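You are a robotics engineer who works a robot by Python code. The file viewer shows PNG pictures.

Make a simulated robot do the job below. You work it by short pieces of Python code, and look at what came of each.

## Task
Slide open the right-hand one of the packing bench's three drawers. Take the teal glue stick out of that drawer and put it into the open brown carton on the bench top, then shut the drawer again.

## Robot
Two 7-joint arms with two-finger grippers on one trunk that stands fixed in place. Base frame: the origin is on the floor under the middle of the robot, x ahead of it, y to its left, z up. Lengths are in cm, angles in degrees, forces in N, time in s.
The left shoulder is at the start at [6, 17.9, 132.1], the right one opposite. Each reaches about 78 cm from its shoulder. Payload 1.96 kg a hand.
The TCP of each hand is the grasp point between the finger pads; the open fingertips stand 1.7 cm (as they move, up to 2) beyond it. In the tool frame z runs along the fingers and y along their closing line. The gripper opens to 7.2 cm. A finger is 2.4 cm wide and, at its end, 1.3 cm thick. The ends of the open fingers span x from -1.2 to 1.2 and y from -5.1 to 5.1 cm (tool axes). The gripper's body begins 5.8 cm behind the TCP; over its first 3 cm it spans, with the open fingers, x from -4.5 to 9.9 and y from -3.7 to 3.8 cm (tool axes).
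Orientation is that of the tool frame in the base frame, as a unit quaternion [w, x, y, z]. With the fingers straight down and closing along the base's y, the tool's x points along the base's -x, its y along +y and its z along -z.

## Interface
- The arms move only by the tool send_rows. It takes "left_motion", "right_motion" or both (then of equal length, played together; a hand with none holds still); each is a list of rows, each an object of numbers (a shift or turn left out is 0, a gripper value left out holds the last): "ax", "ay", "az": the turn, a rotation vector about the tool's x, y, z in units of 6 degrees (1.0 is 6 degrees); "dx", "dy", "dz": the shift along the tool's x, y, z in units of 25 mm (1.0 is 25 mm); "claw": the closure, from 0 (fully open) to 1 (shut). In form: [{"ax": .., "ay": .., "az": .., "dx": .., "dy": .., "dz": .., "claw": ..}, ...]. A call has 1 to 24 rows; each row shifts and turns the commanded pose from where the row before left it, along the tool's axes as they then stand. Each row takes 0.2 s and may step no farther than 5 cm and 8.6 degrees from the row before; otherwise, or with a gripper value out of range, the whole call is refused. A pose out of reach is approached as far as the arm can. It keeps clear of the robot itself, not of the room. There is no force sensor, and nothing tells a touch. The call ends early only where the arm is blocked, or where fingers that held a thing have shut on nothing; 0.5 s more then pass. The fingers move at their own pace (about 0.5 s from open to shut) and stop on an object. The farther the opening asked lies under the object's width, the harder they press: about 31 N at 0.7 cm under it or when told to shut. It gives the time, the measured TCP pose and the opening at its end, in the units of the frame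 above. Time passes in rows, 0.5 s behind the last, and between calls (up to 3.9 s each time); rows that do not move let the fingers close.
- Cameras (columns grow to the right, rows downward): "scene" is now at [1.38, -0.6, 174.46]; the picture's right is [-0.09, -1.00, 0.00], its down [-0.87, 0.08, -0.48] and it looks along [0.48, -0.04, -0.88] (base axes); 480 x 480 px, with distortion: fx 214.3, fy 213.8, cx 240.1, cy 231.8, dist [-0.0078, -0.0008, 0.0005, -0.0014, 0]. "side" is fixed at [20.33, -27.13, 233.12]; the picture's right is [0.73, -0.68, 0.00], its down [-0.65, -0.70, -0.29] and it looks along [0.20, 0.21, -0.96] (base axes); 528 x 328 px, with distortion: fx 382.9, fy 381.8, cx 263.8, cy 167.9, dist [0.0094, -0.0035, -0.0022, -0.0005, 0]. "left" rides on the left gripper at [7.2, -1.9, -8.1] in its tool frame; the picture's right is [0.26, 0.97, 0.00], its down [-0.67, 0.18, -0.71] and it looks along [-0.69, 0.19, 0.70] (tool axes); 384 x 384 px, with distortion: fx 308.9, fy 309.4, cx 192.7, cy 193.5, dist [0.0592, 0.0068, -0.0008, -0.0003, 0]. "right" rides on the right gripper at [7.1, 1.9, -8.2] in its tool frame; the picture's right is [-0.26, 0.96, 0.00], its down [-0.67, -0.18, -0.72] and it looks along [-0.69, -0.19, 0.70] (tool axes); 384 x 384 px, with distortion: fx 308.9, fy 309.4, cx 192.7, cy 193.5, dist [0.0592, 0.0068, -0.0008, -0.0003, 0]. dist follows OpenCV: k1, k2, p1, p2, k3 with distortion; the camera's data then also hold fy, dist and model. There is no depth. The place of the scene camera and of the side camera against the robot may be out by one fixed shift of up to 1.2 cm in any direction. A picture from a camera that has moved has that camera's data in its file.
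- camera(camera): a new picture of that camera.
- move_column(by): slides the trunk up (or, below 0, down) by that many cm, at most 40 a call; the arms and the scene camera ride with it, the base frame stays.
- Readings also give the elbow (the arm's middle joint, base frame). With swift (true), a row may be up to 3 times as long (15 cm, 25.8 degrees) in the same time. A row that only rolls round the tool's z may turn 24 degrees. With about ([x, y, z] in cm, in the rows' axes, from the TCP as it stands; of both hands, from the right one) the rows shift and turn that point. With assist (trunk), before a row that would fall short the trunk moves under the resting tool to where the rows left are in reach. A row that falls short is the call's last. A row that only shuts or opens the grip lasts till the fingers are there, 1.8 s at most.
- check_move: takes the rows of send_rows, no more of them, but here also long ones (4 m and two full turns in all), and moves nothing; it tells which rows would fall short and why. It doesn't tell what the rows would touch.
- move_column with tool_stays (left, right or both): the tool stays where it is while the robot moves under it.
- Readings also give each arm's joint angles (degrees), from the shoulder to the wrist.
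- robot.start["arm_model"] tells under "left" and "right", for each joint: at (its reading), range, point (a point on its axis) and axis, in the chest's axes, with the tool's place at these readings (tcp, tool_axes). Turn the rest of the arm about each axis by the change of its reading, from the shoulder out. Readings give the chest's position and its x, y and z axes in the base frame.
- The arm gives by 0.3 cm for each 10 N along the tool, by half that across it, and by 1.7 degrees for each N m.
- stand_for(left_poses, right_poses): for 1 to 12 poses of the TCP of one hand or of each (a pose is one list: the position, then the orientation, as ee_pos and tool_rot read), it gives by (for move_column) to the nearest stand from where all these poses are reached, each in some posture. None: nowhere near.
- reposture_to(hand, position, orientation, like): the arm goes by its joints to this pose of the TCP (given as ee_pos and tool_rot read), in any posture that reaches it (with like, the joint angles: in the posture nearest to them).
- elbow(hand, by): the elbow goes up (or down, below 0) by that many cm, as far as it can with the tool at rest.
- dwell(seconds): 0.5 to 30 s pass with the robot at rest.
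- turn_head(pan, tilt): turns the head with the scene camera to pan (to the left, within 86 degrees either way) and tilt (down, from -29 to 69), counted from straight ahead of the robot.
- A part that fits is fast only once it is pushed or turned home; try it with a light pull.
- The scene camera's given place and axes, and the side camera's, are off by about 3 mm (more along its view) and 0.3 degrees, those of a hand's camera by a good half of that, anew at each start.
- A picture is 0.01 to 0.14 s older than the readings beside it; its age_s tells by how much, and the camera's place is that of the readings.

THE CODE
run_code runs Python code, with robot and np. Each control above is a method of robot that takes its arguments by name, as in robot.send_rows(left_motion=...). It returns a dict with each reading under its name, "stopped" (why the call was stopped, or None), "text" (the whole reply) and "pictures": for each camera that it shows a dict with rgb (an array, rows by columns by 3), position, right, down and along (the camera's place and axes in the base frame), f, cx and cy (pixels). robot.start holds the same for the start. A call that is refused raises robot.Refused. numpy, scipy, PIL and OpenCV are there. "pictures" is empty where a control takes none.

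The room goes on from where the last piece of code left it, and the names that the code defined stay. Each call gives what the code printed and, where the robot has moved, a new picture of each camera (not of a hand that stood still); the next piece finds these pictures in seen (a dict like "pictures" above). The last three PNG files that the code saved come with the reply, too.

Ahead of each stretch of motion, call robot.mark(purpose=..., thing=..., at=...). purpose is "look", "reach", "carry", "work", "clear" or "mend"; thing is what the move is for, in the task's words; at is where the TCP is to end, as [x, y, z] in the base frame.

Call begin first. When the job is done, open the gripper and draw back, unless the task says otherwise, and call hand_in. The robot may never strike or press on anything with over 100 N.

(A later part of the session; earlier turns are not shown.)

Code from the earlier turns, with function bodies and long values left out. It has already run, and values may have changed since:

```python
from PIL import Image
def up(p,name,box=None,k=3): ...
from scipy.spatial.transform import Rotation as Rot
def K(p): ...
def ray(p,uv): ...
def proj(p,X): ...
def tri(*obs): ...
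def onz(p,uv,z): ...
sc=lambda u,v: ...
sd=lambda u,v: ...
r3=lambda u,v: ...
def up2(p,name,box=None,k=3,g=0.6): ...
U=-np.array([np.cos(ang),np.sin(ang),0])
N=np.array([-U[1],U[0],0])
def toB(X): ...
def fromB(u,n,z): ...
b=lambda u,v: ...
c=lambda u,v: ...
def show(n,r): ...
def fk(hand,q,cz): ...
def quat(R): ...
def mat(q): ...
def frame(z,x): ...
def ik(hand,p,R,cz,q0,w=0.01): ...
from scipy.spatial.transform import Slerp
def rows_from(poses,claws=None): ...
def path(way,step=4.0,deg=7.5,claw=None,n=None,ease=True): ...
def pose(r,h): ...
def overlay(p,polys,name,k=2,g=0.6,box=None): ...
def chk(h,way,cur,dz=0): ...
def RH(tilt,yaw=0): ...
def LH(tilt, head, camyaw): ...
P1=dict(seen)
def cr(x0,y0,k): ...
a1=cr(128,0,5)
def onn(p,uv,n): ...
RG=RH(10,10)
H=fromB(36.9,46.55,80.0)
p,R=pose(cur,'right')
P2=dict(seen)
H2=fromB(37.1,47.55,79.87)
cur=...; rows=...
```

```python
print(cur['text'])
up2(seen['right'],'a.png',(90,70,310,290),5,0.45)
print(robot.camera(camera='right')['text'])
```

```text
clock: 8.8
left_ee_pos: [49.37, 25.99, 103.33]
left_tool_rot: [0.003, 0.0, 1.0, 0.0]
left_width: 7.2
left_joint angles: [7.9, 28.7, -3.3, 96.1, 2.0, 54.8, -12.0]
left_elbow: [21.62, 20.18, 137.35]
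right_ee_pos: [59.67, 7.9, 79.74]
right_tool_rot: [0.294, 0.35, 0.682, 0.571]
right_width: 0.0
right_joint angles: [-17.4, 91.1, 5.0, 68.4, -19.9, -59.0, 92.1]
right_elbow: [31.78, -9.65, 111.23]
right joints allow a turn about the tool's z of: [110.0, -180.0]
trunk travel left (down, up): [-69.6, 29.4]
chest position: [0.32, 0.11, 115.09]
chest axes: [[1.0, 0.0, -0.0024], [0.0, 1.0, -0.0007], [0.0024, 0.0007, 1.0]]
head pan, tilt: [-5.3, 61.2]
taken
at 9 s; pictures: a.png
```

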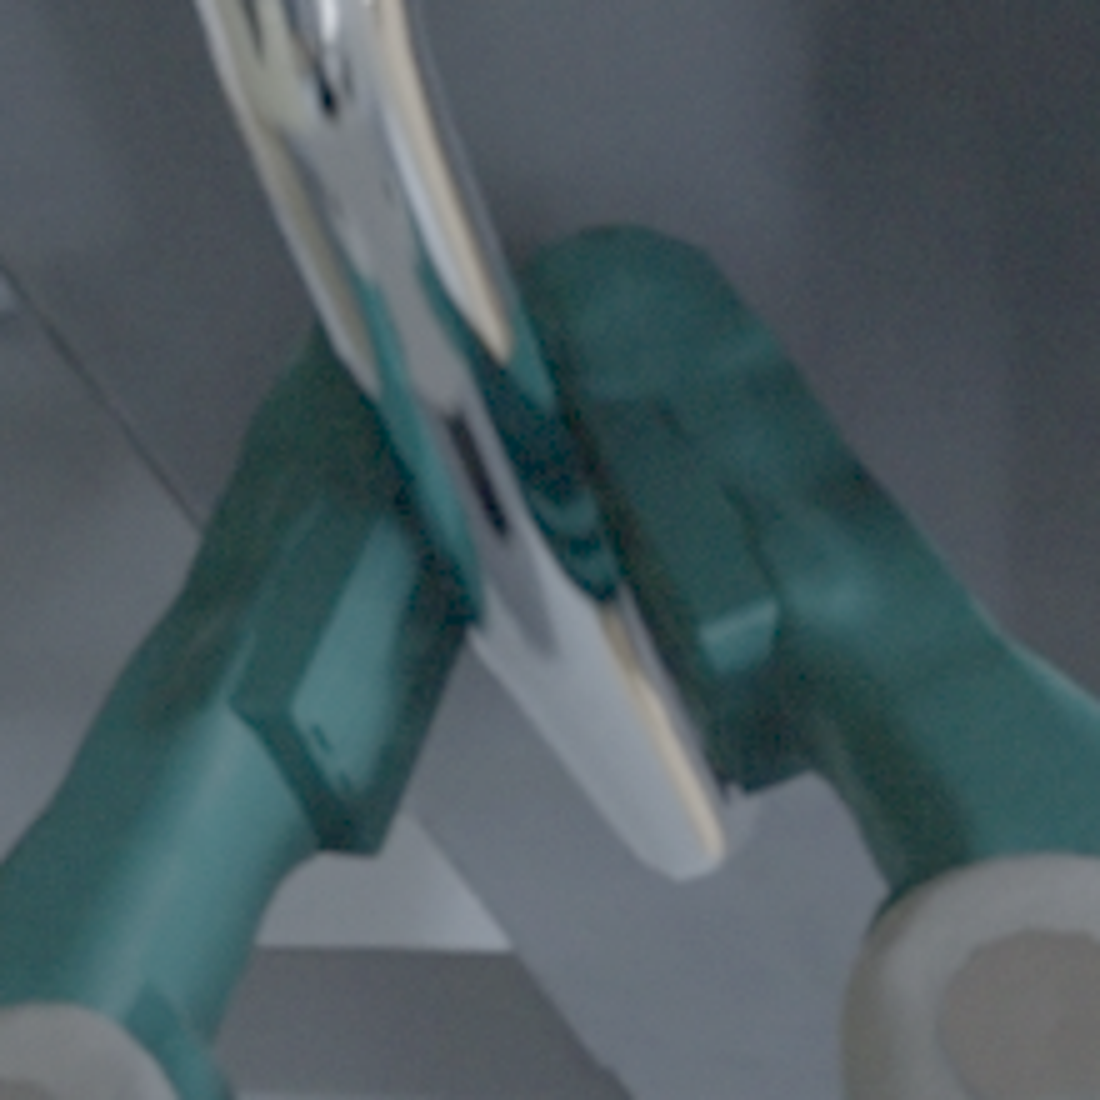

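```python
H3=H2-18*N
rows,_=path([(H2,RG),(H3,RG)],step=1.7)
robot.mark(purpose='work',thing='right-hand drawer',at=[float(x) for x in H3])
cur=robot.send_rows(right_motion=rows);print(cur['stopped'],cur['text'],toB(cur['right_ee_pos']),toB(H3))
```

```text
None clock: 11.6
left_ee_pos: [49.38, 26.08, 103.19]
left_tool_rot: [0.003, 0.0, 1.0, 0.0]
left_width: 7.2
left_joint angles: [7.9, 28.8, -3.3, 95.9, 2.0, 54.8, -12.0]
left_elbow: [21.84, 20.19, 136.91]
right_ee_pos: [47.01, -4.73, 79.71]
right_tool_rot: [0.294, 0.349, 0.681, 0.572]
right_width: 0.0
right_joint angles: [-8.7, 84.2, -2.8, 104.5, -27.2, -89.2, 88.3]
right_elbow: [32.88, -14.3, 114.57]
right joints allow a turn about the tool's z of: [130.0, -170.0]
trunk travel left (down, up): [-69.6, 29.4]
chest position: [0.25, 0.19, 115.26]
chest axes: [[1.0, 0.0001, -0.002], [-0.0001, 1.0, -0.0013], [0.002, 0.0013, 1.0]]
head pan, tilt: [-5.3, 61.2] [36.88 29.53 79.71] [37.1  29.55 79.87]
at 12 s; pictures: scene, right, side
```

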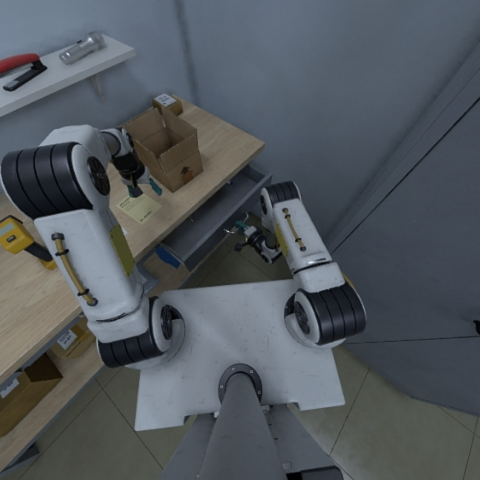

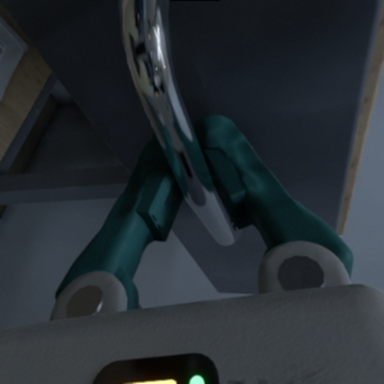

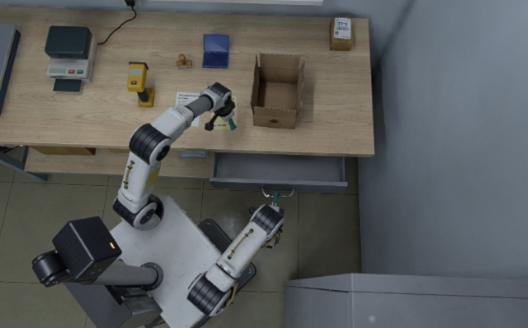

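```python
P3=dict(seen)
up2(seen['scene'],'a.png',(140,150,300,290),7,0.5)
up2(seen['side'],'b.png',(195,135,365,215),8,0.5)
```

```text
at 12 s; pictures: a.png, b.png
```

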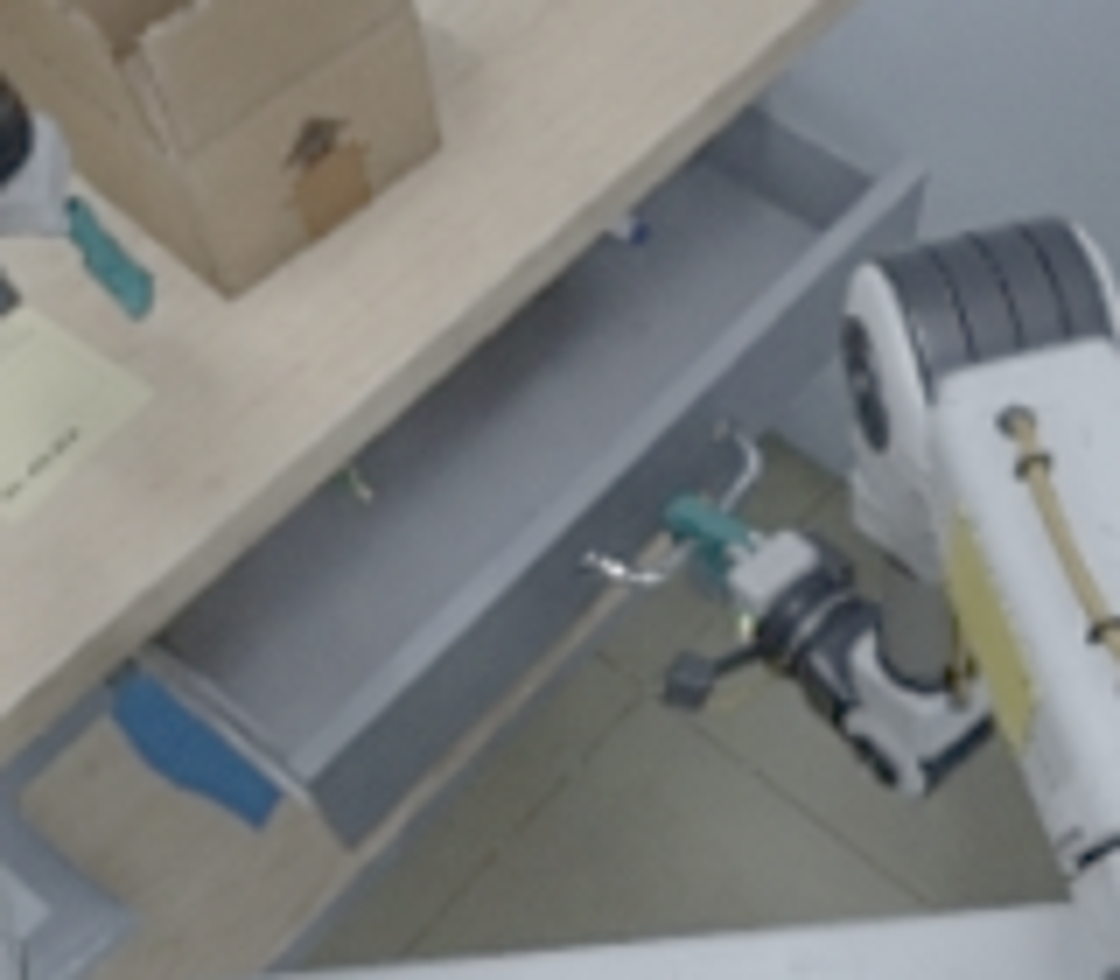

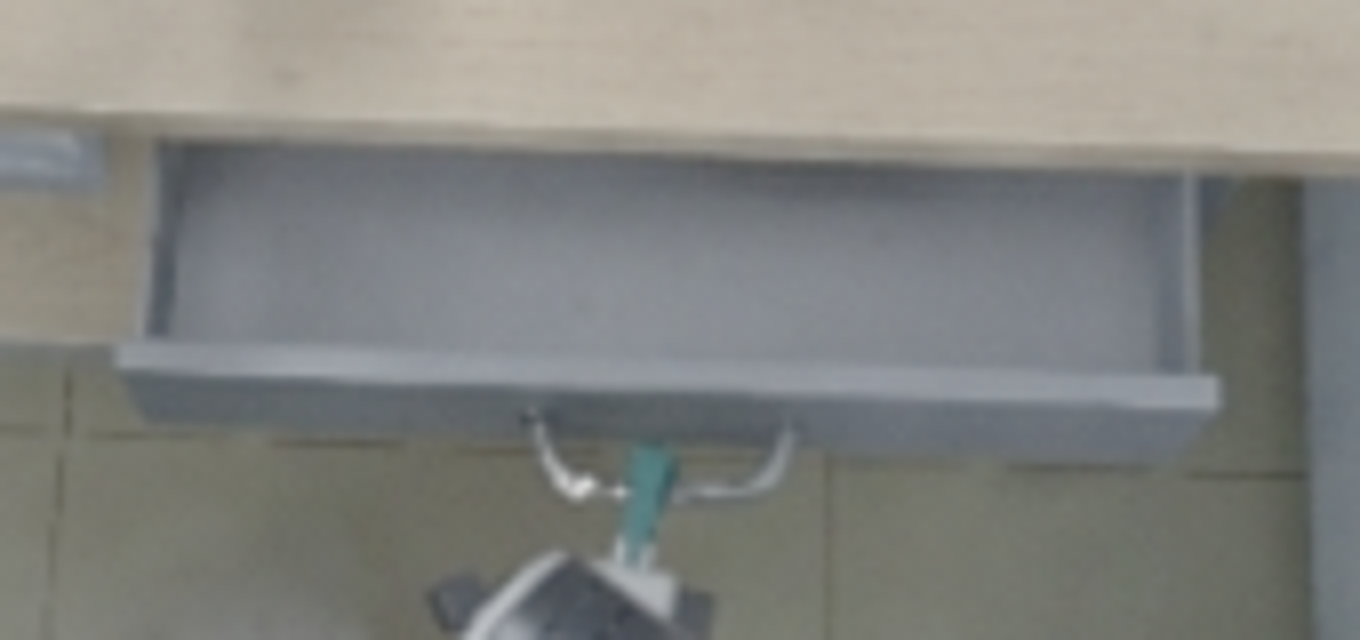

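```python
a3=cr(140,150,7)
print(toB(onz(P3['scene'],a3(368,495),76)),toB(onz(P3['scene'],a3(640,235),76)))
H4=H3-10*N-0.12*U
rows,_=path([(H3,RG),(H4,RG)],step=1.2)
print(robot.check_move(right_motion=rows)['text'])
robot.mark(purpose='work',thing='right-hand drawer',at=[float(x) for x in H4])
cur=robot.send_rows(right_motion=rows);print(cur['stopped'],cur['text'],toB(cur['right_ee_pos']),toB(H4))
```

```text
[26.98 49.03 76.  ] [54.5  49.62 76.  ]
every row is in reach
None clock: 14.0
left_ee_pos: [49.39, 26.06, 103.19]
left_tool_rot: [0.003, 0.0, 1.0, 0.0]
left_width: 7.2
left_joint angles: [7.9, 28.7, -3.3, 95.9, 2.0, 55.1, -12.0]
left_elbow: [21.62, 20.06, 137.02]
right_ee_pos: [40.1, -11.69, 79.68]
right_tool_rot: [0.294, 0.348, 0.682, 0.572]
right_width: 0.0
right_joint angles: [-4.4, 87.5, -10.6, 114.7, -34.1, -104.4, 86.6]
right_elbow: [33.06, -16.14, 112.76]
right joints allow a turn about the tool's z of: [110.0, -160.0]
trunk travel left (down, up): [-69.6, 29.4]
chest position: [0.24, 0.04, 115.0]
chest axes: [[1.0, 0.0, -0.002], [0.0, 1.0, -0.0011], [0.002, 0.0011, 1.0]]
head pan, tilt: [-5.3, 61.2] [36.82 19.72 79.68] [36.98 19.55 79.87]
at 14 s; pictures: scene, right, side
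```

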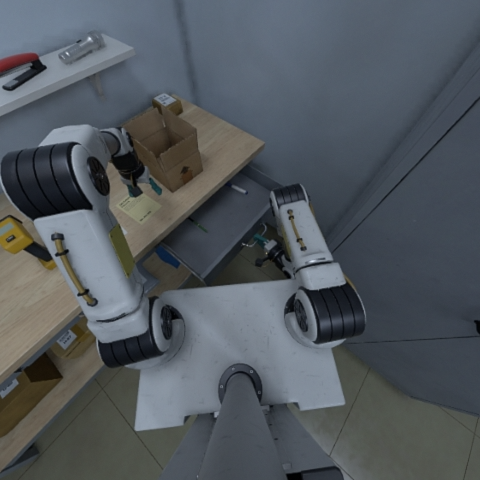

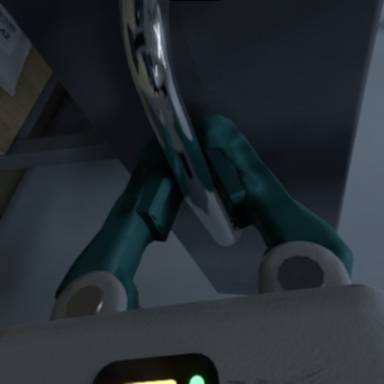

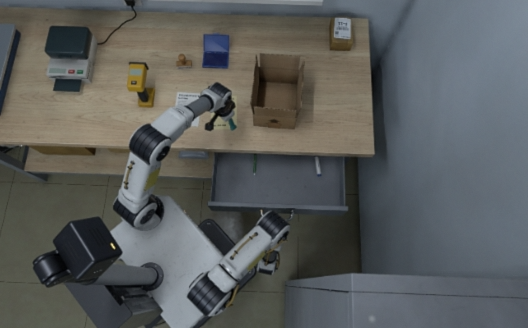

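```python
P4=dict(seen)
up2(seen['scene'],'a.png',(140,150,300,290),7,0.5)
up2(seen['side'],'b.png',(195,135,365,295),7,0.5)
up2(seen['right'],'c.png',None,3,0.5)
```

```text
at 14 s; pictures: a.png, b.png, c.png
```

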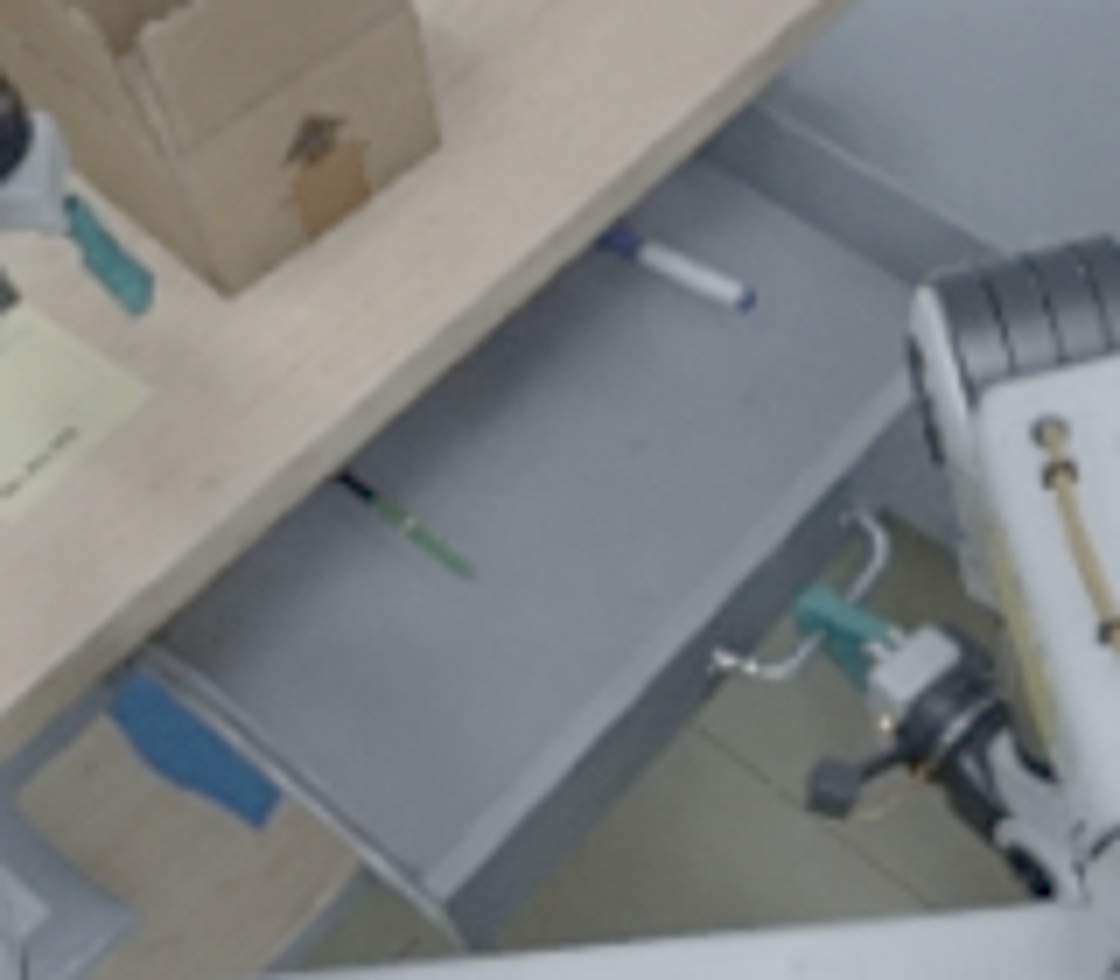

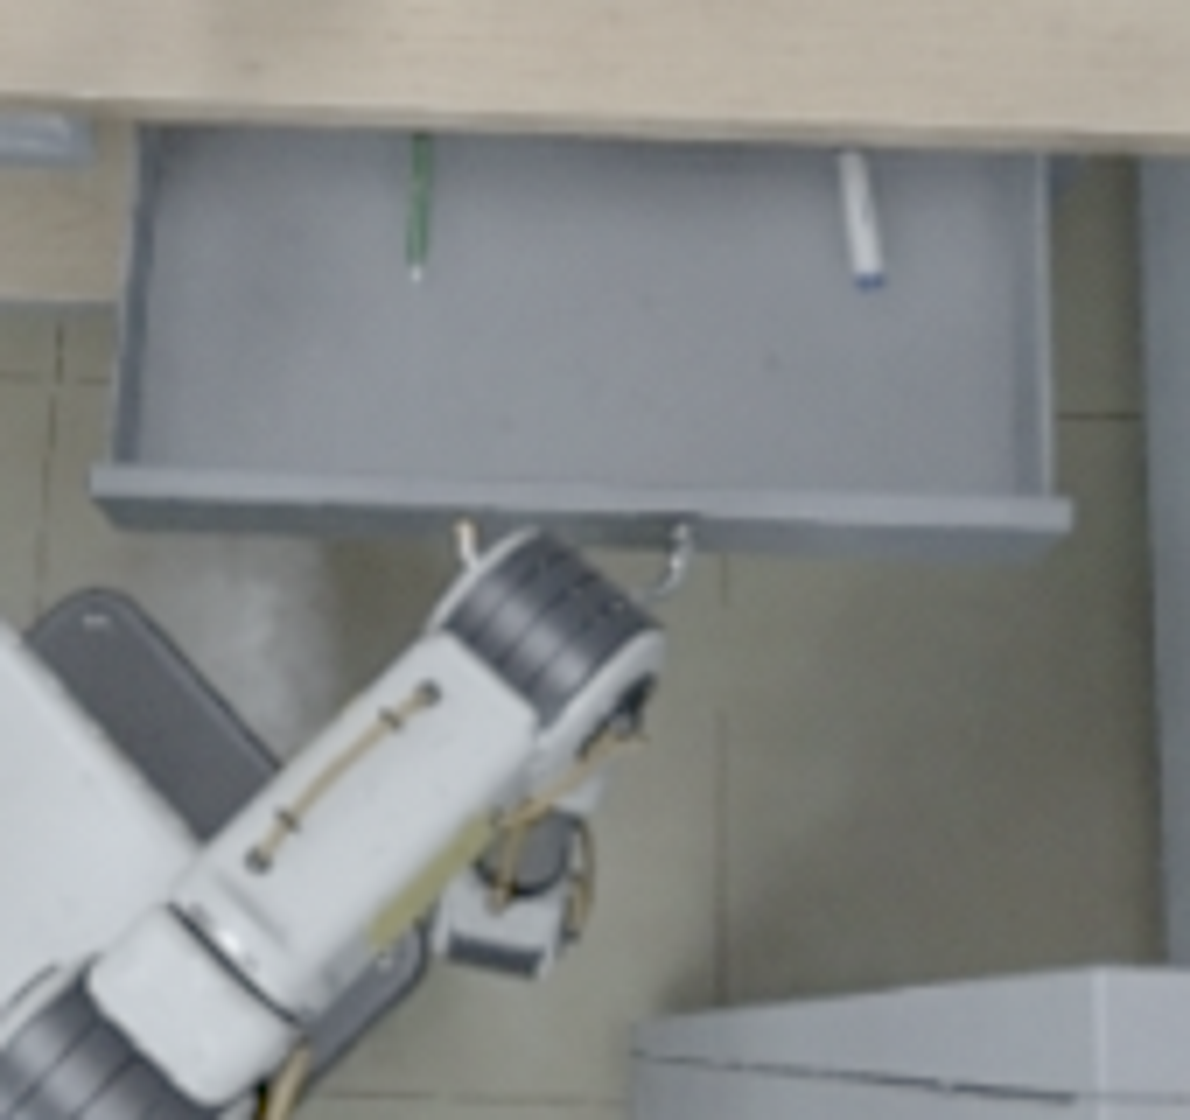

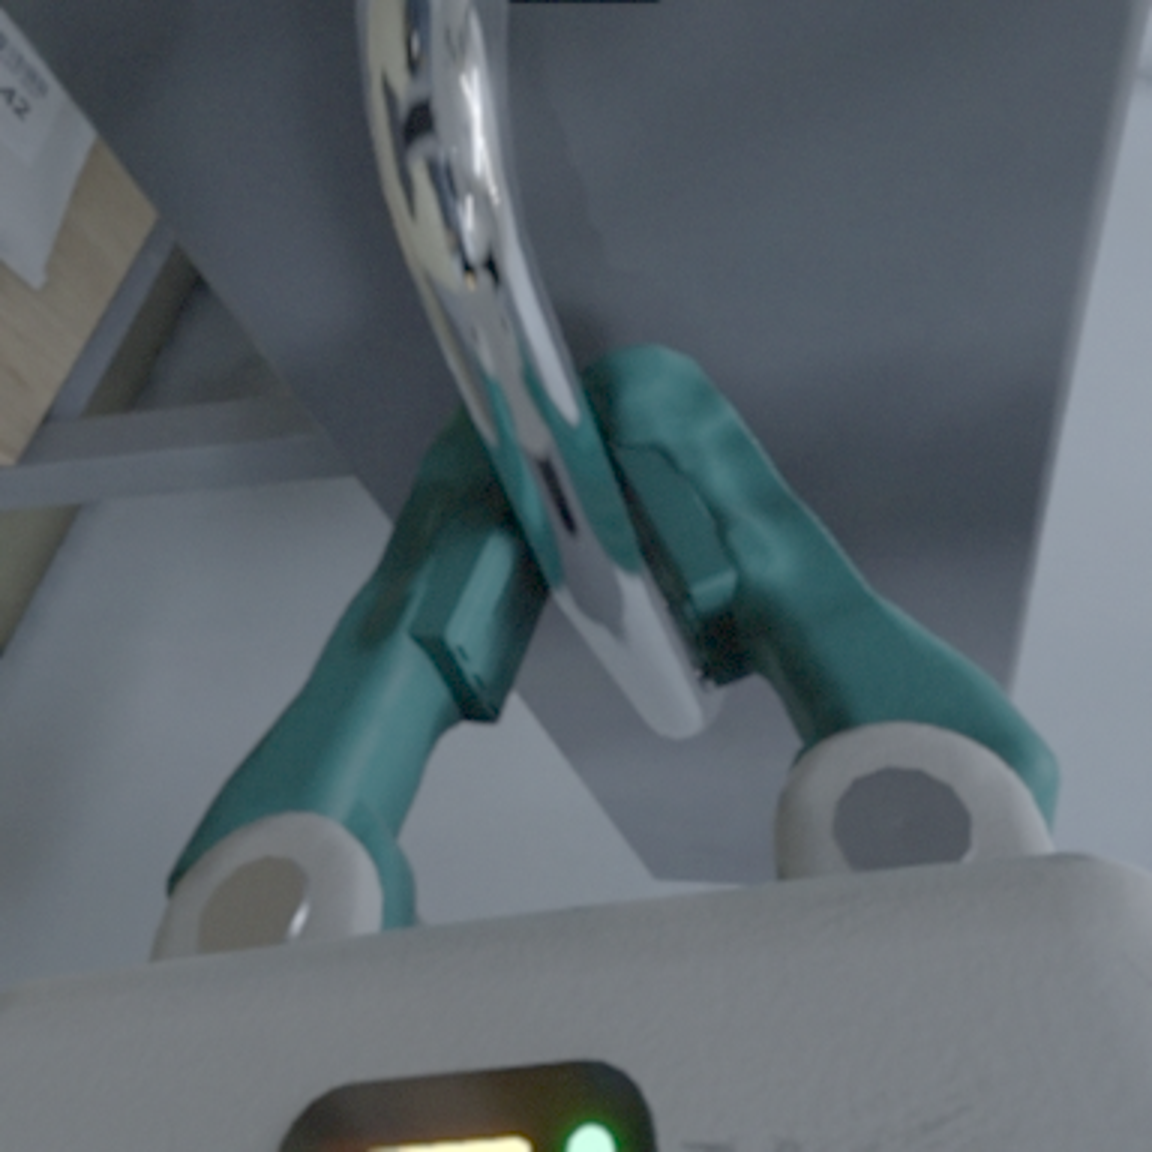

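```python
yawN=np.degrees(np.arctan2(N[1],N[0]))
pl,Rl=pose(cur,'left')
RL=LH(15,yawN,yawN+180); hov=fromB(36,37,87.5)
mid=Slerp([0,1],Rot.from_matrix([Rl,RL]))(0.4).as_matrix()
rows,poses=path([(pl,Rl),(fromB(22,42,100),mid),(hov,RL)],step=3.6,deg=7)
q=cur['left_joint angles']
for p_,R_ in poses:
    q,e=ik('left',p_,R_,115.1,q);pts=fk('left',q,115.1)[2];print(toB(p_),q,e,toB(pts[3]).round(0),toB(pts[5]).round(0))
t=robot.check_move(left_motion=rows)['text'];print(t)
if t.startswith('every'):
    robot.mark(purpose='reach',thing='teal glue stick',at=[float(x) for x in hov])
    cur=robot.send_rows(left_motion=rows);print(cur['stopped'],cur['text'],toB(cur['left_ee_pos']))
```

```text
[ 17.02  53.19 103.19] [ 10.2  29.6  -0.6  95.1   0.4  55.  -11. ] 0.01 [  1.  30. 137.] [ 17.  53. 122.]
[ 17.52  51.22 102.97] [ 7.9 27.  -0.8 99.8  0.2 52.2 -6.2] 0.0 [  1.  29. 138.] [ 17.  51. 122.]
[ 18.69  47.6  102.25] [  2.8  23.2  -1.2 107.2  -0.7  47.1   4.3] 0.0 [  1.  27. 139.] [ 18.  47. 121.]
[ 20.13  44.52 101.25] [ -2.9  21.6  -1.8 111.9  -2.3  42.6  15.6] 0.0 [  2.  26. 139.] [ 20.  43. 120.]
[ 21.9   42.1  100.06] [ -9.   22.2  -2.9 113.9  -4.2  39.1  27.4] 0.0 [  3.  25. 139.] [ 21.  40. 119.]
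[23.96 40.23 98.61] [-15.3  24.8  -4.7 113.5  -6.   36.4  38.8] 0.0 [  4.  24. 138.] [ 23.  38. 117.]
[26.21 38.73 96.74] [-21.7  29.1  -7.  111.3  -7.2  34.2  49.5] 0.0 [  6.  24. 137.] [ 26.  36. 115.]
[28.69 37.62 94.5 ] [-27.4  35.1  -9.4 107.1  -7.5  32.7  59. ] 0.0 [  9.  23. 135.] [ 28.  34. 113.]
[31.41 36.98 91.92] [-31.9  42.6 -11.6 100.5  -6.8  32.4  67.3] 0.0 [ 12.  22. 133.] [ 31.  33. 110.]
[34.4  36.86 89.04] [-34.9  51.5 -13.2  91.1  -5.5  33.7  74.5] 0.0 [ 15.  22. 129.] [ 34.  32. 107.]
[36.  37.  87.5] [-35.7  56.5 -13.9  85.1  -4.8  35.1  77.7] 0.0 [ 16.  21. 127.] [ 36.  32. 106.]
every row is in reach
None clock: 17.2
left_ee_pos: [51.53, 1.21, 87.62]
left_tool_rot: [0.12, -0.383, 0.914, 0.053]
left_width: 7.2
left_joint angles: [-36.9, 55.8, -15.1, 86.0, -3.9, 35.1, 77.2]
left_elbow: [25.8, 4.21, 127.67]
right_ee_pos: [40.02, -11.7, 79.78]
right_tool_rot: [0.295, 0.348, 0.682, 0.571]
right_width: 0.0
right_joint angles: [-4.3, 87.4, -10.5, 114.9, -34.0, -104.4, 86.5]
right_elbow: [33.06, -16.14, 112.76]
left joints allow a turn about the tool's z of: [280.0, -130.0]
trunk travel left (down, up): [-69.6, 29.4]
chest position: [0.17, -0.02, 115.07]
chest axes: [[1.0, 0.0, -0.0018], [0.0, 1.0, -0.0003], [0.0018, 0.0003, 1.0]]
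head pan, tilt: [-5.3, 61.2] [35.95 36.94 87.62]
at 17 s; pictures: scene, left, side
```

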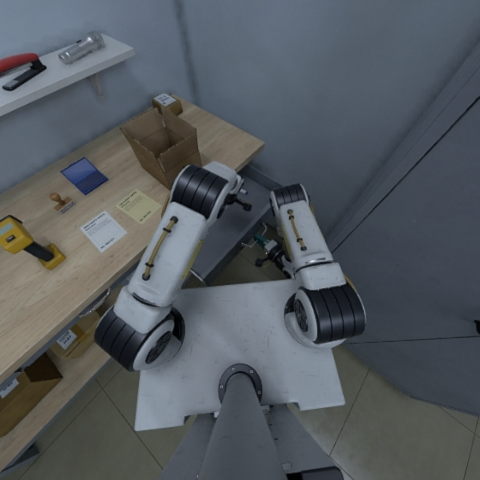

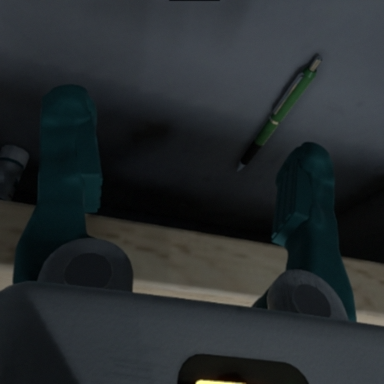

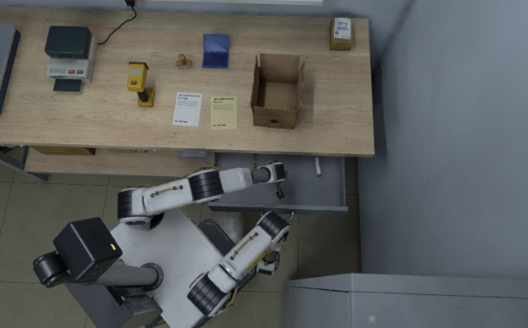

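```python
def avg(cam,n=8):
    ps=[robot.camera(camera=cam)['pictures'][cam] for _ in range(n)]
    p=dict(ps[0]);p['rgb']=np.mean([x['rgb'].astype(float) for x in ps],0);return p
L5=avg('left',10)
a=np.clip(L5['rgb']/90.,0,1)**0.45
Image.fromarray((a*255).astype(np.uint8)).resize((1152,1152),Image.BICUBIC).save('a.png')
```

```text
at 17 s; pictures: a.png
```

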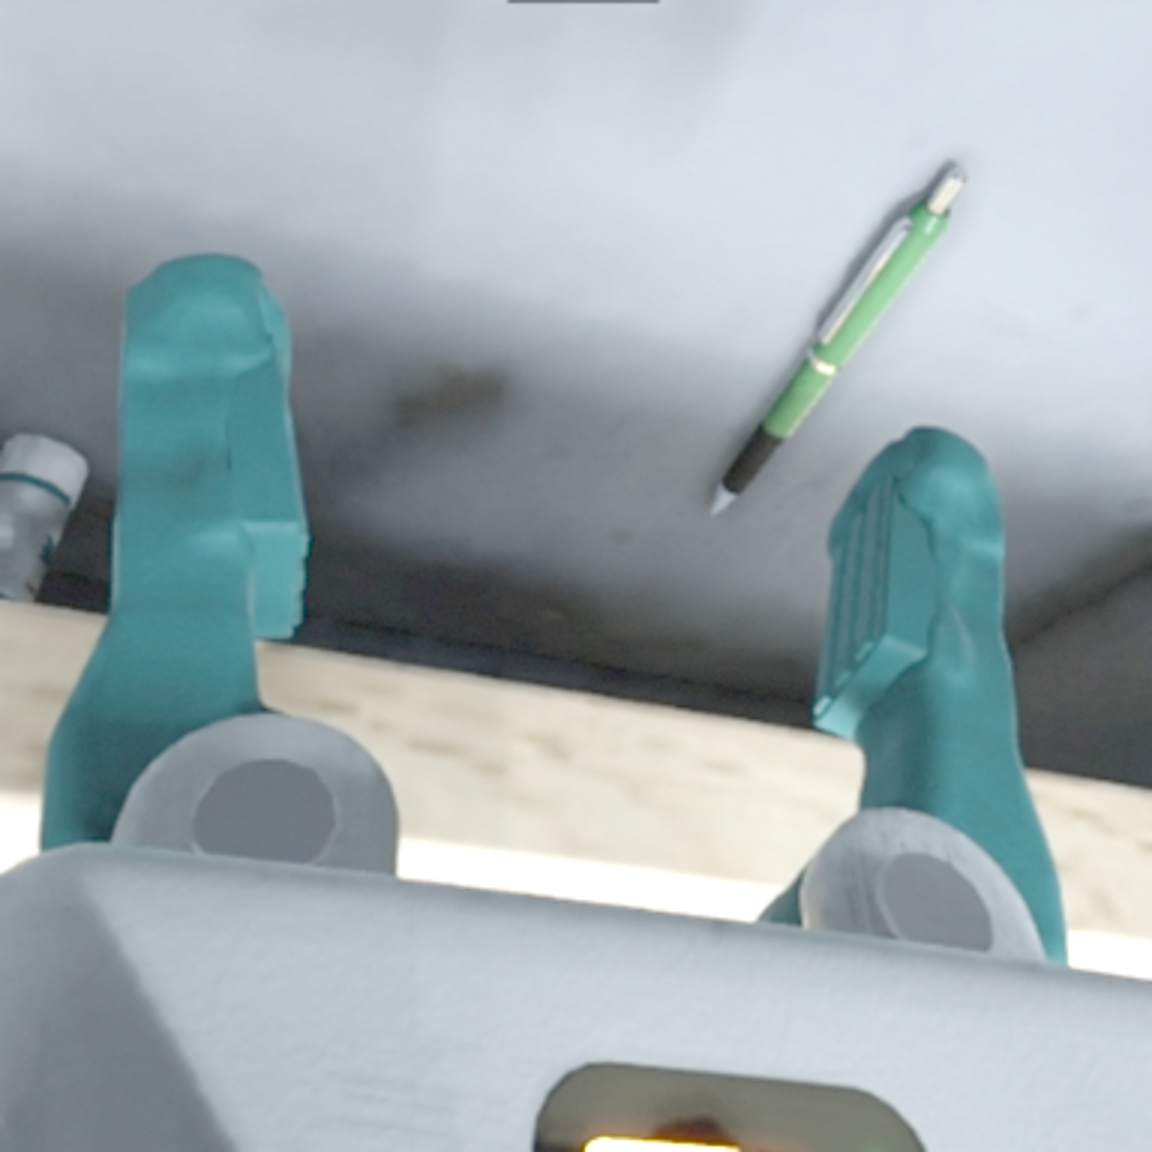

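```python
d4=cr(195,135,7)
show('pen button',tri((L5,r3(955,172)),(P4['side'],d4(416,278)),(P4['scene'],a3(476,580))))
show('pen grip',tri((L5,r3(772,432)),(P4['scene'],a3(372,499))))
for zf in (75,75.5,76):
    print(zf,'back',[toB(onz(L5,r3(*uv),zf)).tolist() for uv in [(80,578),(330,617),(560,655),(790,695)]],'left wall',toB(onz(L5,r3(1100,590),zf)))
    print('   stick',[toB(onz(L5,r3(*uv),zf+1.4)).tolist() for uv in [(48,462),(30,500),(0,585)]])
o,d1=ray(L5,r3(3,443));o,d2=ray(L5,r3(89,470));print('dia',np.arccos(d1@d2)*np.linalg.norm(onz(L5,r3(48,462),77)-o))
print([toB(onn(L5,r3(*uv),46.2)).tolist() for uv in [(10,601),(500,678),(1140,788),(10,790),(500,850),(1140,937)]])
overlay(L5,[[fromB(u,n,77) for n in range(50,72,2)] for u in (48,52,56)]+[[fromB(51,58,z) for z in range(75,86)]],'a.png',6,0.4,(0,110,130,240))
```

```text
pen button [47.48  9.16 74.48] [27.49 39.78 74.48] [0.3, 0.45, 0.36]
pen grip [53.98 16.07 74.53] [27.3  49.26 74.53] [0.11, 0.11]
75 back [[50.9, 67.17, 75.0], [40.57, 66.92, 75.0], [29.92, 66.86, 75.0], [18.13, 66.96, 75.0]] left wall [12.15 53.29 75.  ]
   stick [[49.3, 56.05, 76.4], [50.44, 58.72, 76.4], [53.17, 66.05, 76.4]]
75.5 back [[50.54, 66.1, 75.5], [40.49, 65.87, 75.5], [30.13, 65.81, 75.5], [18.67, 65.9, 75.5]] left wall [12.83 52.6  75.5 ]
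   stick [[48.97, 55.22, 76.9], [50.07, 57.82, 76.9], [52.72, 64.94, 76.9]]
76 back [[50.19, 65.05, 76.0], [40.42, 64.82, 76.0], [30.34, 64.76, 76.0], [19.2, 64.85, 76.0]] left wall [13.53 51.93 76.  ]
   stick [[48.64, 54.41, 77.4], [49.7, 56.91, 77.4], [52.28, 63.83, 77.4]]
dia 2.3126285311187815
[[44.94, 46.2, 85.63], [35.38, 46.2, 85.62], [19.59, 46.2, 85.71], [43.73, 46.2, 89.16], [34.98, 46.2, 89.21], [20.59, 46.2, 89.19]]
at 17 s; pictures: a.png
```

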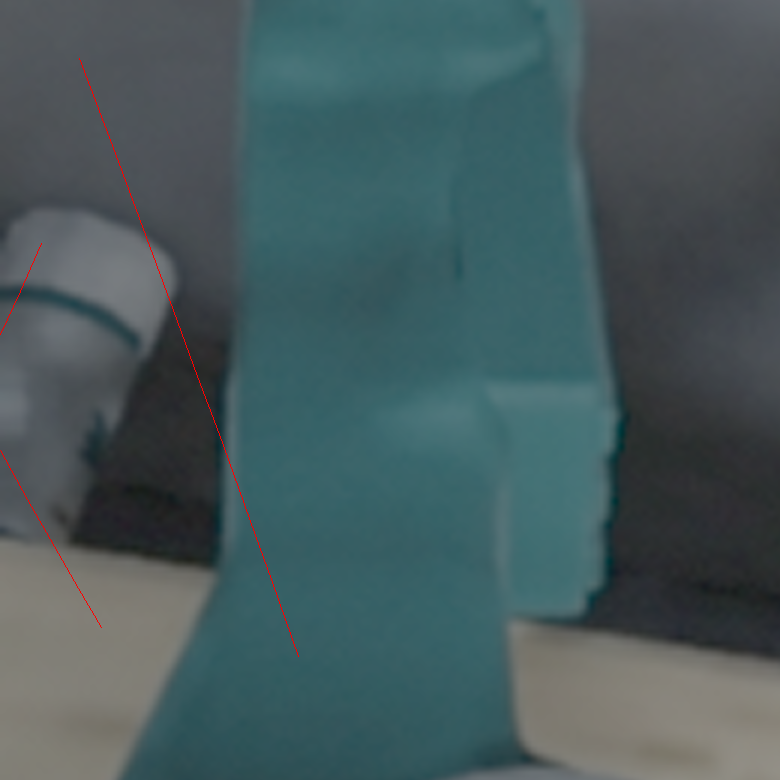

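```python
for zf in (74,74.5,75):
    print(zf,'left wall',toB(onz(L5,r3(1100,590),zf)),toB(onz(P4['side'],d4(141,440),zf)),toB(onz(P4['side'],d4(160,150),zf)),'right',toB(onz(P4['side'],d4(1017,470),zf)),toB(onz(P4['scene'],a3(800,218),zf)),'stick base front',toB(onz(L5,r3(50,437),zf)))
def RT(t): return Rot.from_rotvec(-U*np.radians(t)).as_matrix()@RG
q=cur['right_joint angles']
for d in (0,4,8,12,16,18):
    q,e=ik('right',H4-d*N,RT(d*1.1),115.1,q);pts=fk('right',q,115.1)[2];print(d,q,e,pts[3].round(0),toB(pts[3]).round(0),pts[5].round(0),toB(pts[5]).round(0))
print(chk('right',[(H4-d*N,RT(d*1.1)) for d in (4,8,12,14,16,18)],cur))
print(chk('right',[(H4-d*N,RT(d*.7)) for d in (4,8,12,14,16,18)],cur))
print('plate',[onz(P4['scene'],uv,104.5).tolist() for uv in [(298,279),(165,292),(345,404),(135,430)]])
```

```text
74 left wall [10.76 54.66 74.  ] [11.64 29.12 74.  ] [11.59 47.72 74.  ] right [64.66 28.85 74.  ] [64.32 42.72 74.  ] stick base front [50.47 58.31 74.  ]
74.5 left wall [11.45 53.98 74.5 ] [11.72 29.02 74.5 ] [11.66 47.55 74.5 ] right [64.56 28.75 74.5 ] [63.94 42.47 74.5 ] stick base front [50.16 57.53 74.5 ]
75 left wall [12.15 53.29 75.  ] [11.78 28.91 75.  ] [11.73 47.38 75.  ] right [64.47 28.64 75.  ] [63.56 42.22 75.  ] stick base front [49.83 56.75 75.  ]
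0 [  -4.1   87.6  -10.7  114.5  -34.1 -104.    87. ] 0.0 [ 33. -17. 113.] [ 35.  11. 113.] [ 25. -23.  83.] [34.  1. 83.]
4 [  -3.3   87.6  -15.1  119.5  -36.4 -106.1   86.3] 0.0 [ 33. -17. 113.] [ 36.  11. 113.] [ 22. -25.  85.] [34. -2. 85.]
8 [  -2.5   88.5  -19.8  123.4  -38.9 -108.1   85.5] 0.0 [ 33. -18. 113.] [ 36.  10. 113.] [ 20. -28.  86.] [34. -6. 86.]
12 [  -1.5   90.2  -24.7  126.4  -41.5 -110.    84.7] 0.0 [ 33. -19. 112.] [ 37.  10. 112.] [ 17. -30.  87.] [34. -9. 87.]
16 [-1.000e-01  9.280e+01 -2.980e+01  1.283e+02 -4.410e+01 -1.120e+02
  8.380e+01] 0.0 [ 33. -19. 111.] [ 37.   9. 111.] [ 15. -33.  89.] [ 34. -13.  88.]
18 [   0.7   94.3  -32.4  128.8  -45.4 -112.9   83.3] 0.0 [ 33. -20. 110.] [ 37.   9. 110.] [ 14. -34.  89.] [ 34. -14.  89.]
every row is in reach
every row is in reach
plate [[15.36, -16.47, 104.5], [15.17, 16.55, 104.5], [-10.18, -20.24, 104.5], [-10.28, 20.26, 104.5]]
at 17 s; pictures: scene, side
```

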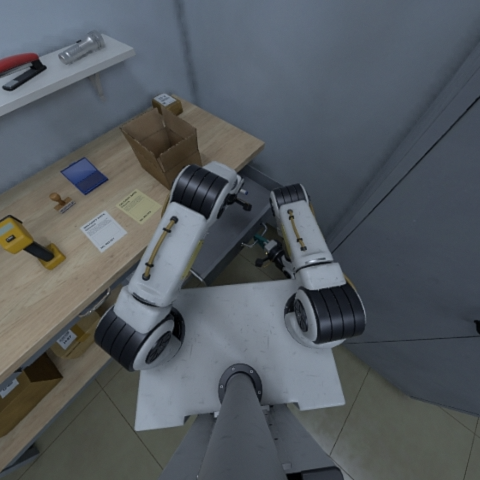

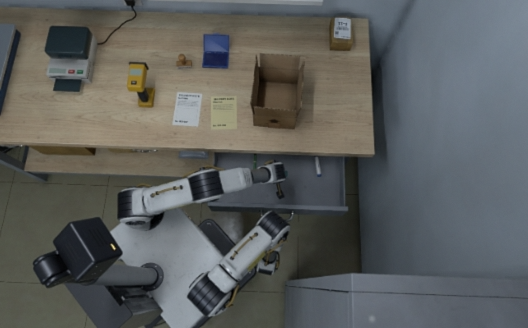

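```python
dnow=0
def pull_to(d,step=1.0):
    global dnow,cur
    rows,_=path([(H4-dnow*N,RT(dnow*1.1)),(H4-d*N,RT(d*1.1))],step=step)
    cur=robot.send_rows(right_motion=rows);dnow=d
    lag=(np.array(cur['right_ee_pos'])-(H4-d*N))@N
    print(d,cur['stopped'],'lag',round(lag,2),toB(cur['right_ee_pos']),cur['right_width'],cur['right_joint angles'],cur['right_elbow'],cur['chest axes'][2])
    return cur['stopped'] is None and lag<0.5 and cur['right_width']<0.15 and cur['right_elbow'][1]>-23
robot.mark(purpose='work',thing='right-hand drawer',at=[float(x) for x in H4-14*N])
for d in (6,8.7,11.4,14):
    if not pull_to(d): break
```

```text
6 None lag 0.09 [36.84 13.64 79.71] 0.0 [3.2, 86.4, -14.3, 121.6, -43.4, -103.9, 81.3] [33.4, -20.19, 113.69] [0.0016, 0.0004, 1.0]
8.7 None lag 0.04 [36.75 10.89 79.65] 0.0 [7.2, 85.6, -16.1, 124.3, -47.7, -102.5, 78.4] [32.7, -22.12, 114.06] [0.0018, 0.0003, 1.0]
11.4 None lag -0.03 [36.63  8.12 79.55] 0.0 [9.7, 86.0, -18.8, 125.8, -50.7, -102.3, 76.9] [32.65, -23.35, 113.98] [0.0017, 0.0002, 1.0]
at 22 s; pictures: scene, right, side
```

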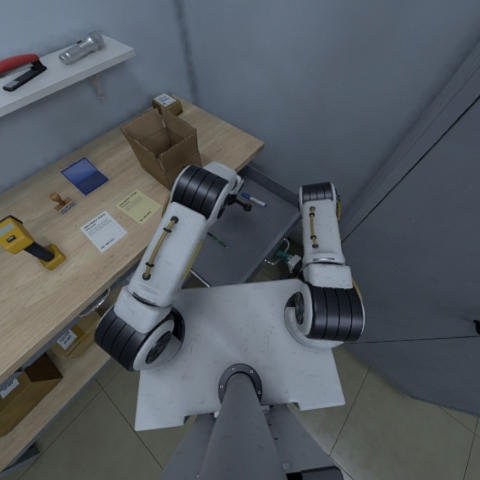

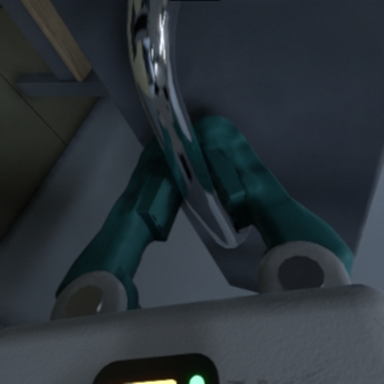

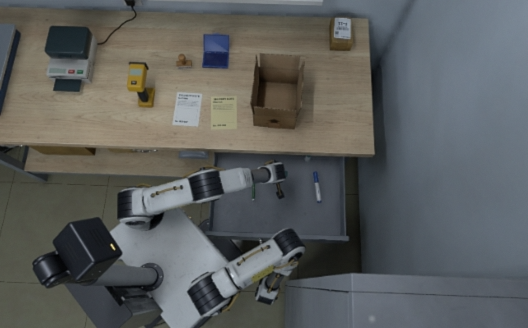

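```python
D6=avg('side',6);S6=avg('scene',6)
overlay(D6,[[fromB(60,-3.8,z),fromB(46,-3.8,z),fromB(46,-15,z)] for z in (87,100,114)],'a.png',9,0.55,(230,215,350,328))
up2(D6,'b.png',(270,135,360,215),10,0.5)
up2(S6,'c.png',(210,150,380,320),7,0.5)
pts=fk('right',cur['right_joint angles'],115.1)[2];print([toB(p).round(1).tolist() for p in pts])
```

```text
[[16.8, -8.5, 105.1], [16.8, -8.5, 115.1], [23.4, -3.9, 115.7], [39.7, 6.0, 113.8], [39.6, 2.0, 104.0], [33.6, -9.0, 86.8], [34.7, -2.6, 84.2]]
at 22 s; pictures: a.png, b.png, c.png
```

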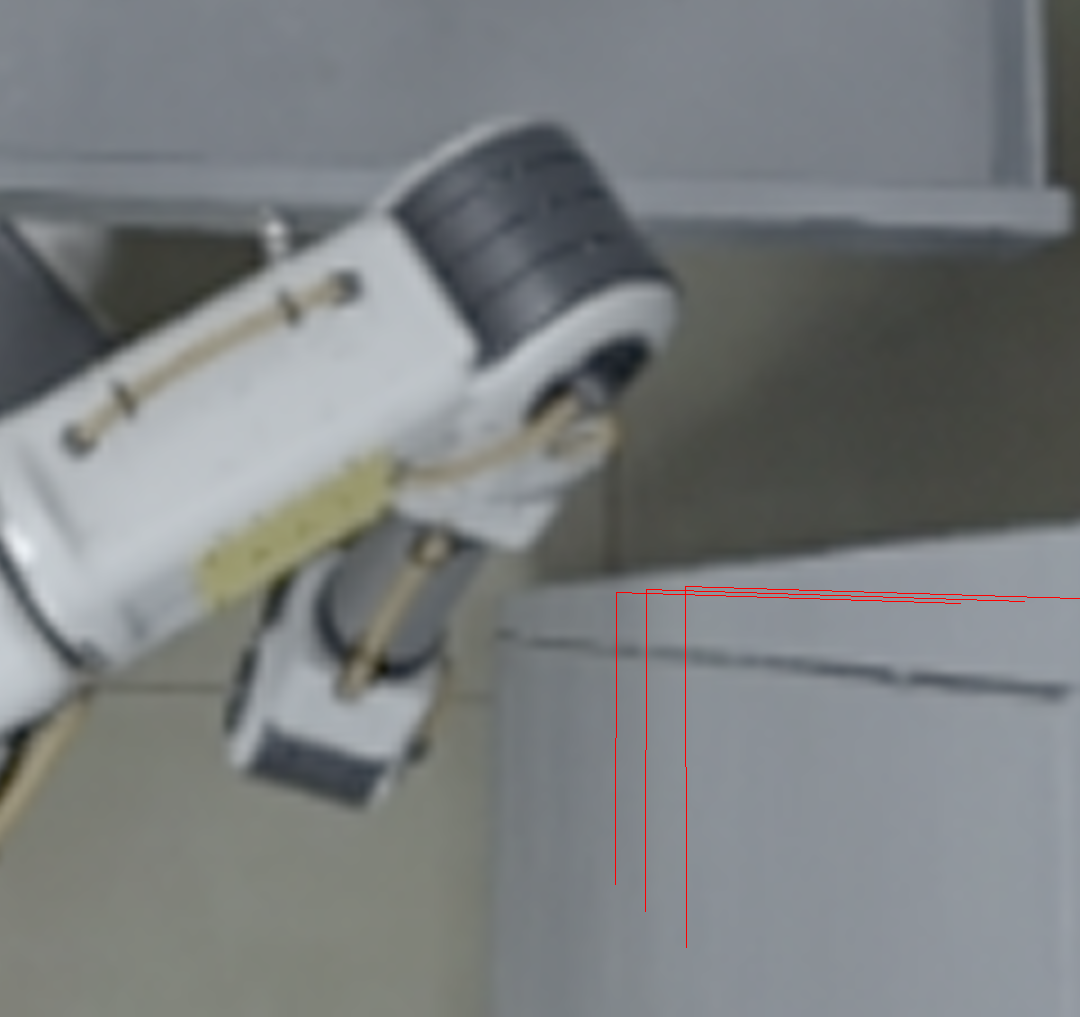

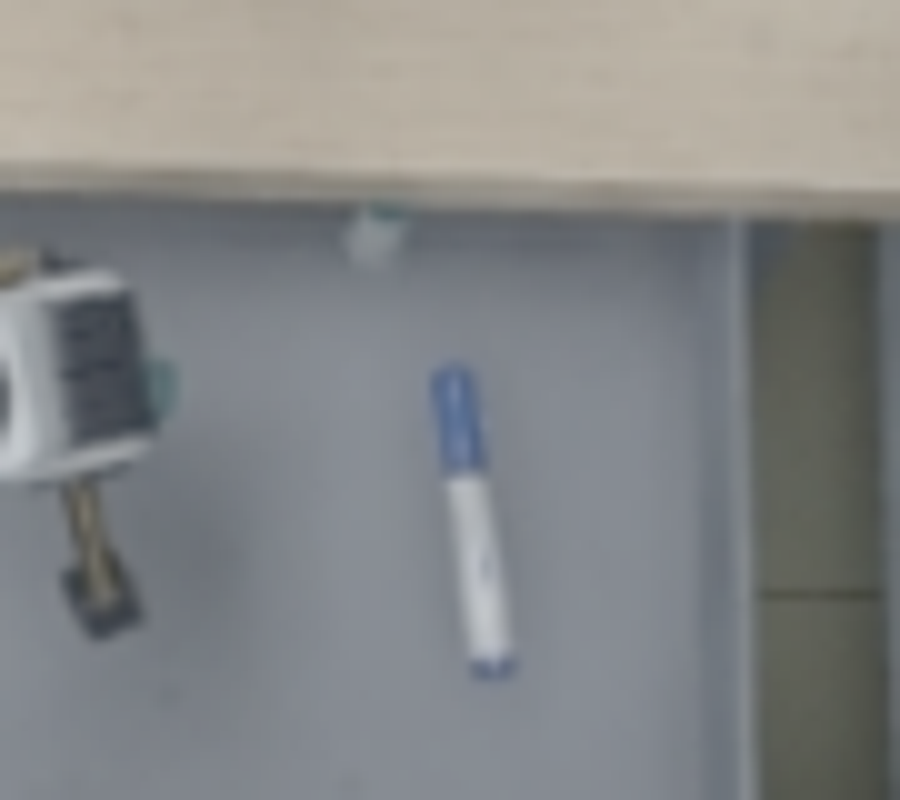

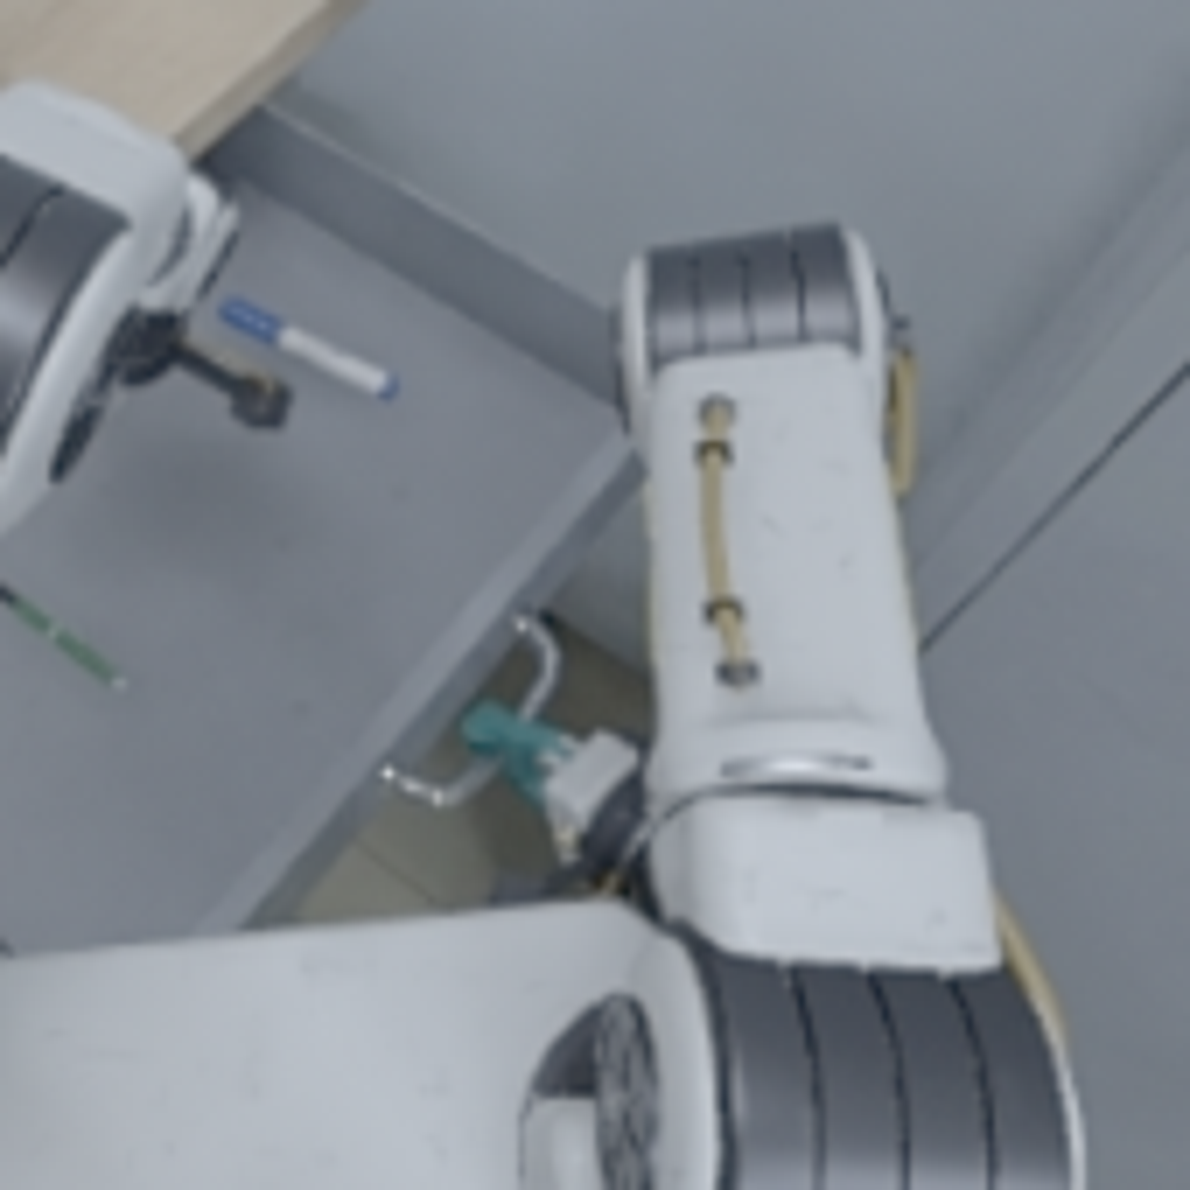

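```python
e6=cr(270,135,10)
print('stick base front',toB(onz(D6,e6(372,268),74.6)))
def RT2(d):
    if d<=11.4: return RT(d*1.1)
    return RT(11.4*1.1+(d-11.4)*1.8)@Rot.from_euler('y',-(d-11.4)*1.5,degrees=True).as_matrix()
print('wrist',toB(H4-11.4*N-18.8*RT2(11.4)[:,2]),toB(H4-15*N-18.8*RT2(15)[:,2]))
def pull_to(d,step=1.0):
    global dnow,cur
    rows,_=path([(H4-dnow*N,RT2(dnow)),(H4-d*N,RT2(d))],step=step)
    cur=robot.send_rows(right_motion=rows);dnow=d
    lag=(np.array(cur['right_ee_pos'])-(H4-d*N))@N
    print(d,cur['stopped'],'lag',round(lag,2),toB(cur['right_ee_pos']),cur['right_width'],cur['right_joint angles'],cur['right_elbow'],cur['chest axes'][2])
    return cur['stopped'] is None and lag<0.35 and cur['right_width']<0.15 and cur['right_elbow'][1]>-25
assert toB(H4-15*N-18.8*RT2(15)[:,2])[0]<33
robot.mark(purpose='work',thing='right-hand drawer',at=[float(x) for x in H4-15.4*N])
for d in (13.6,15.4):
    if not pull_to(d): break
```

```text
stick base front [50.64 46.24 74.6 ]
wrist [33.77 -8.94 87.02] [ 32.04 -11.26  88.76]
13.6 None lag 1.15 [36.83  7.1  79.64] 0.0 [10.2, 85.4, -19.5, 128.7, -48.3, -101.5, 74.8] [32.7, -23.95, 114.03] [0.0042, 0.0021, 1.0]
at 23 s; pictures: scene, right, side
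```

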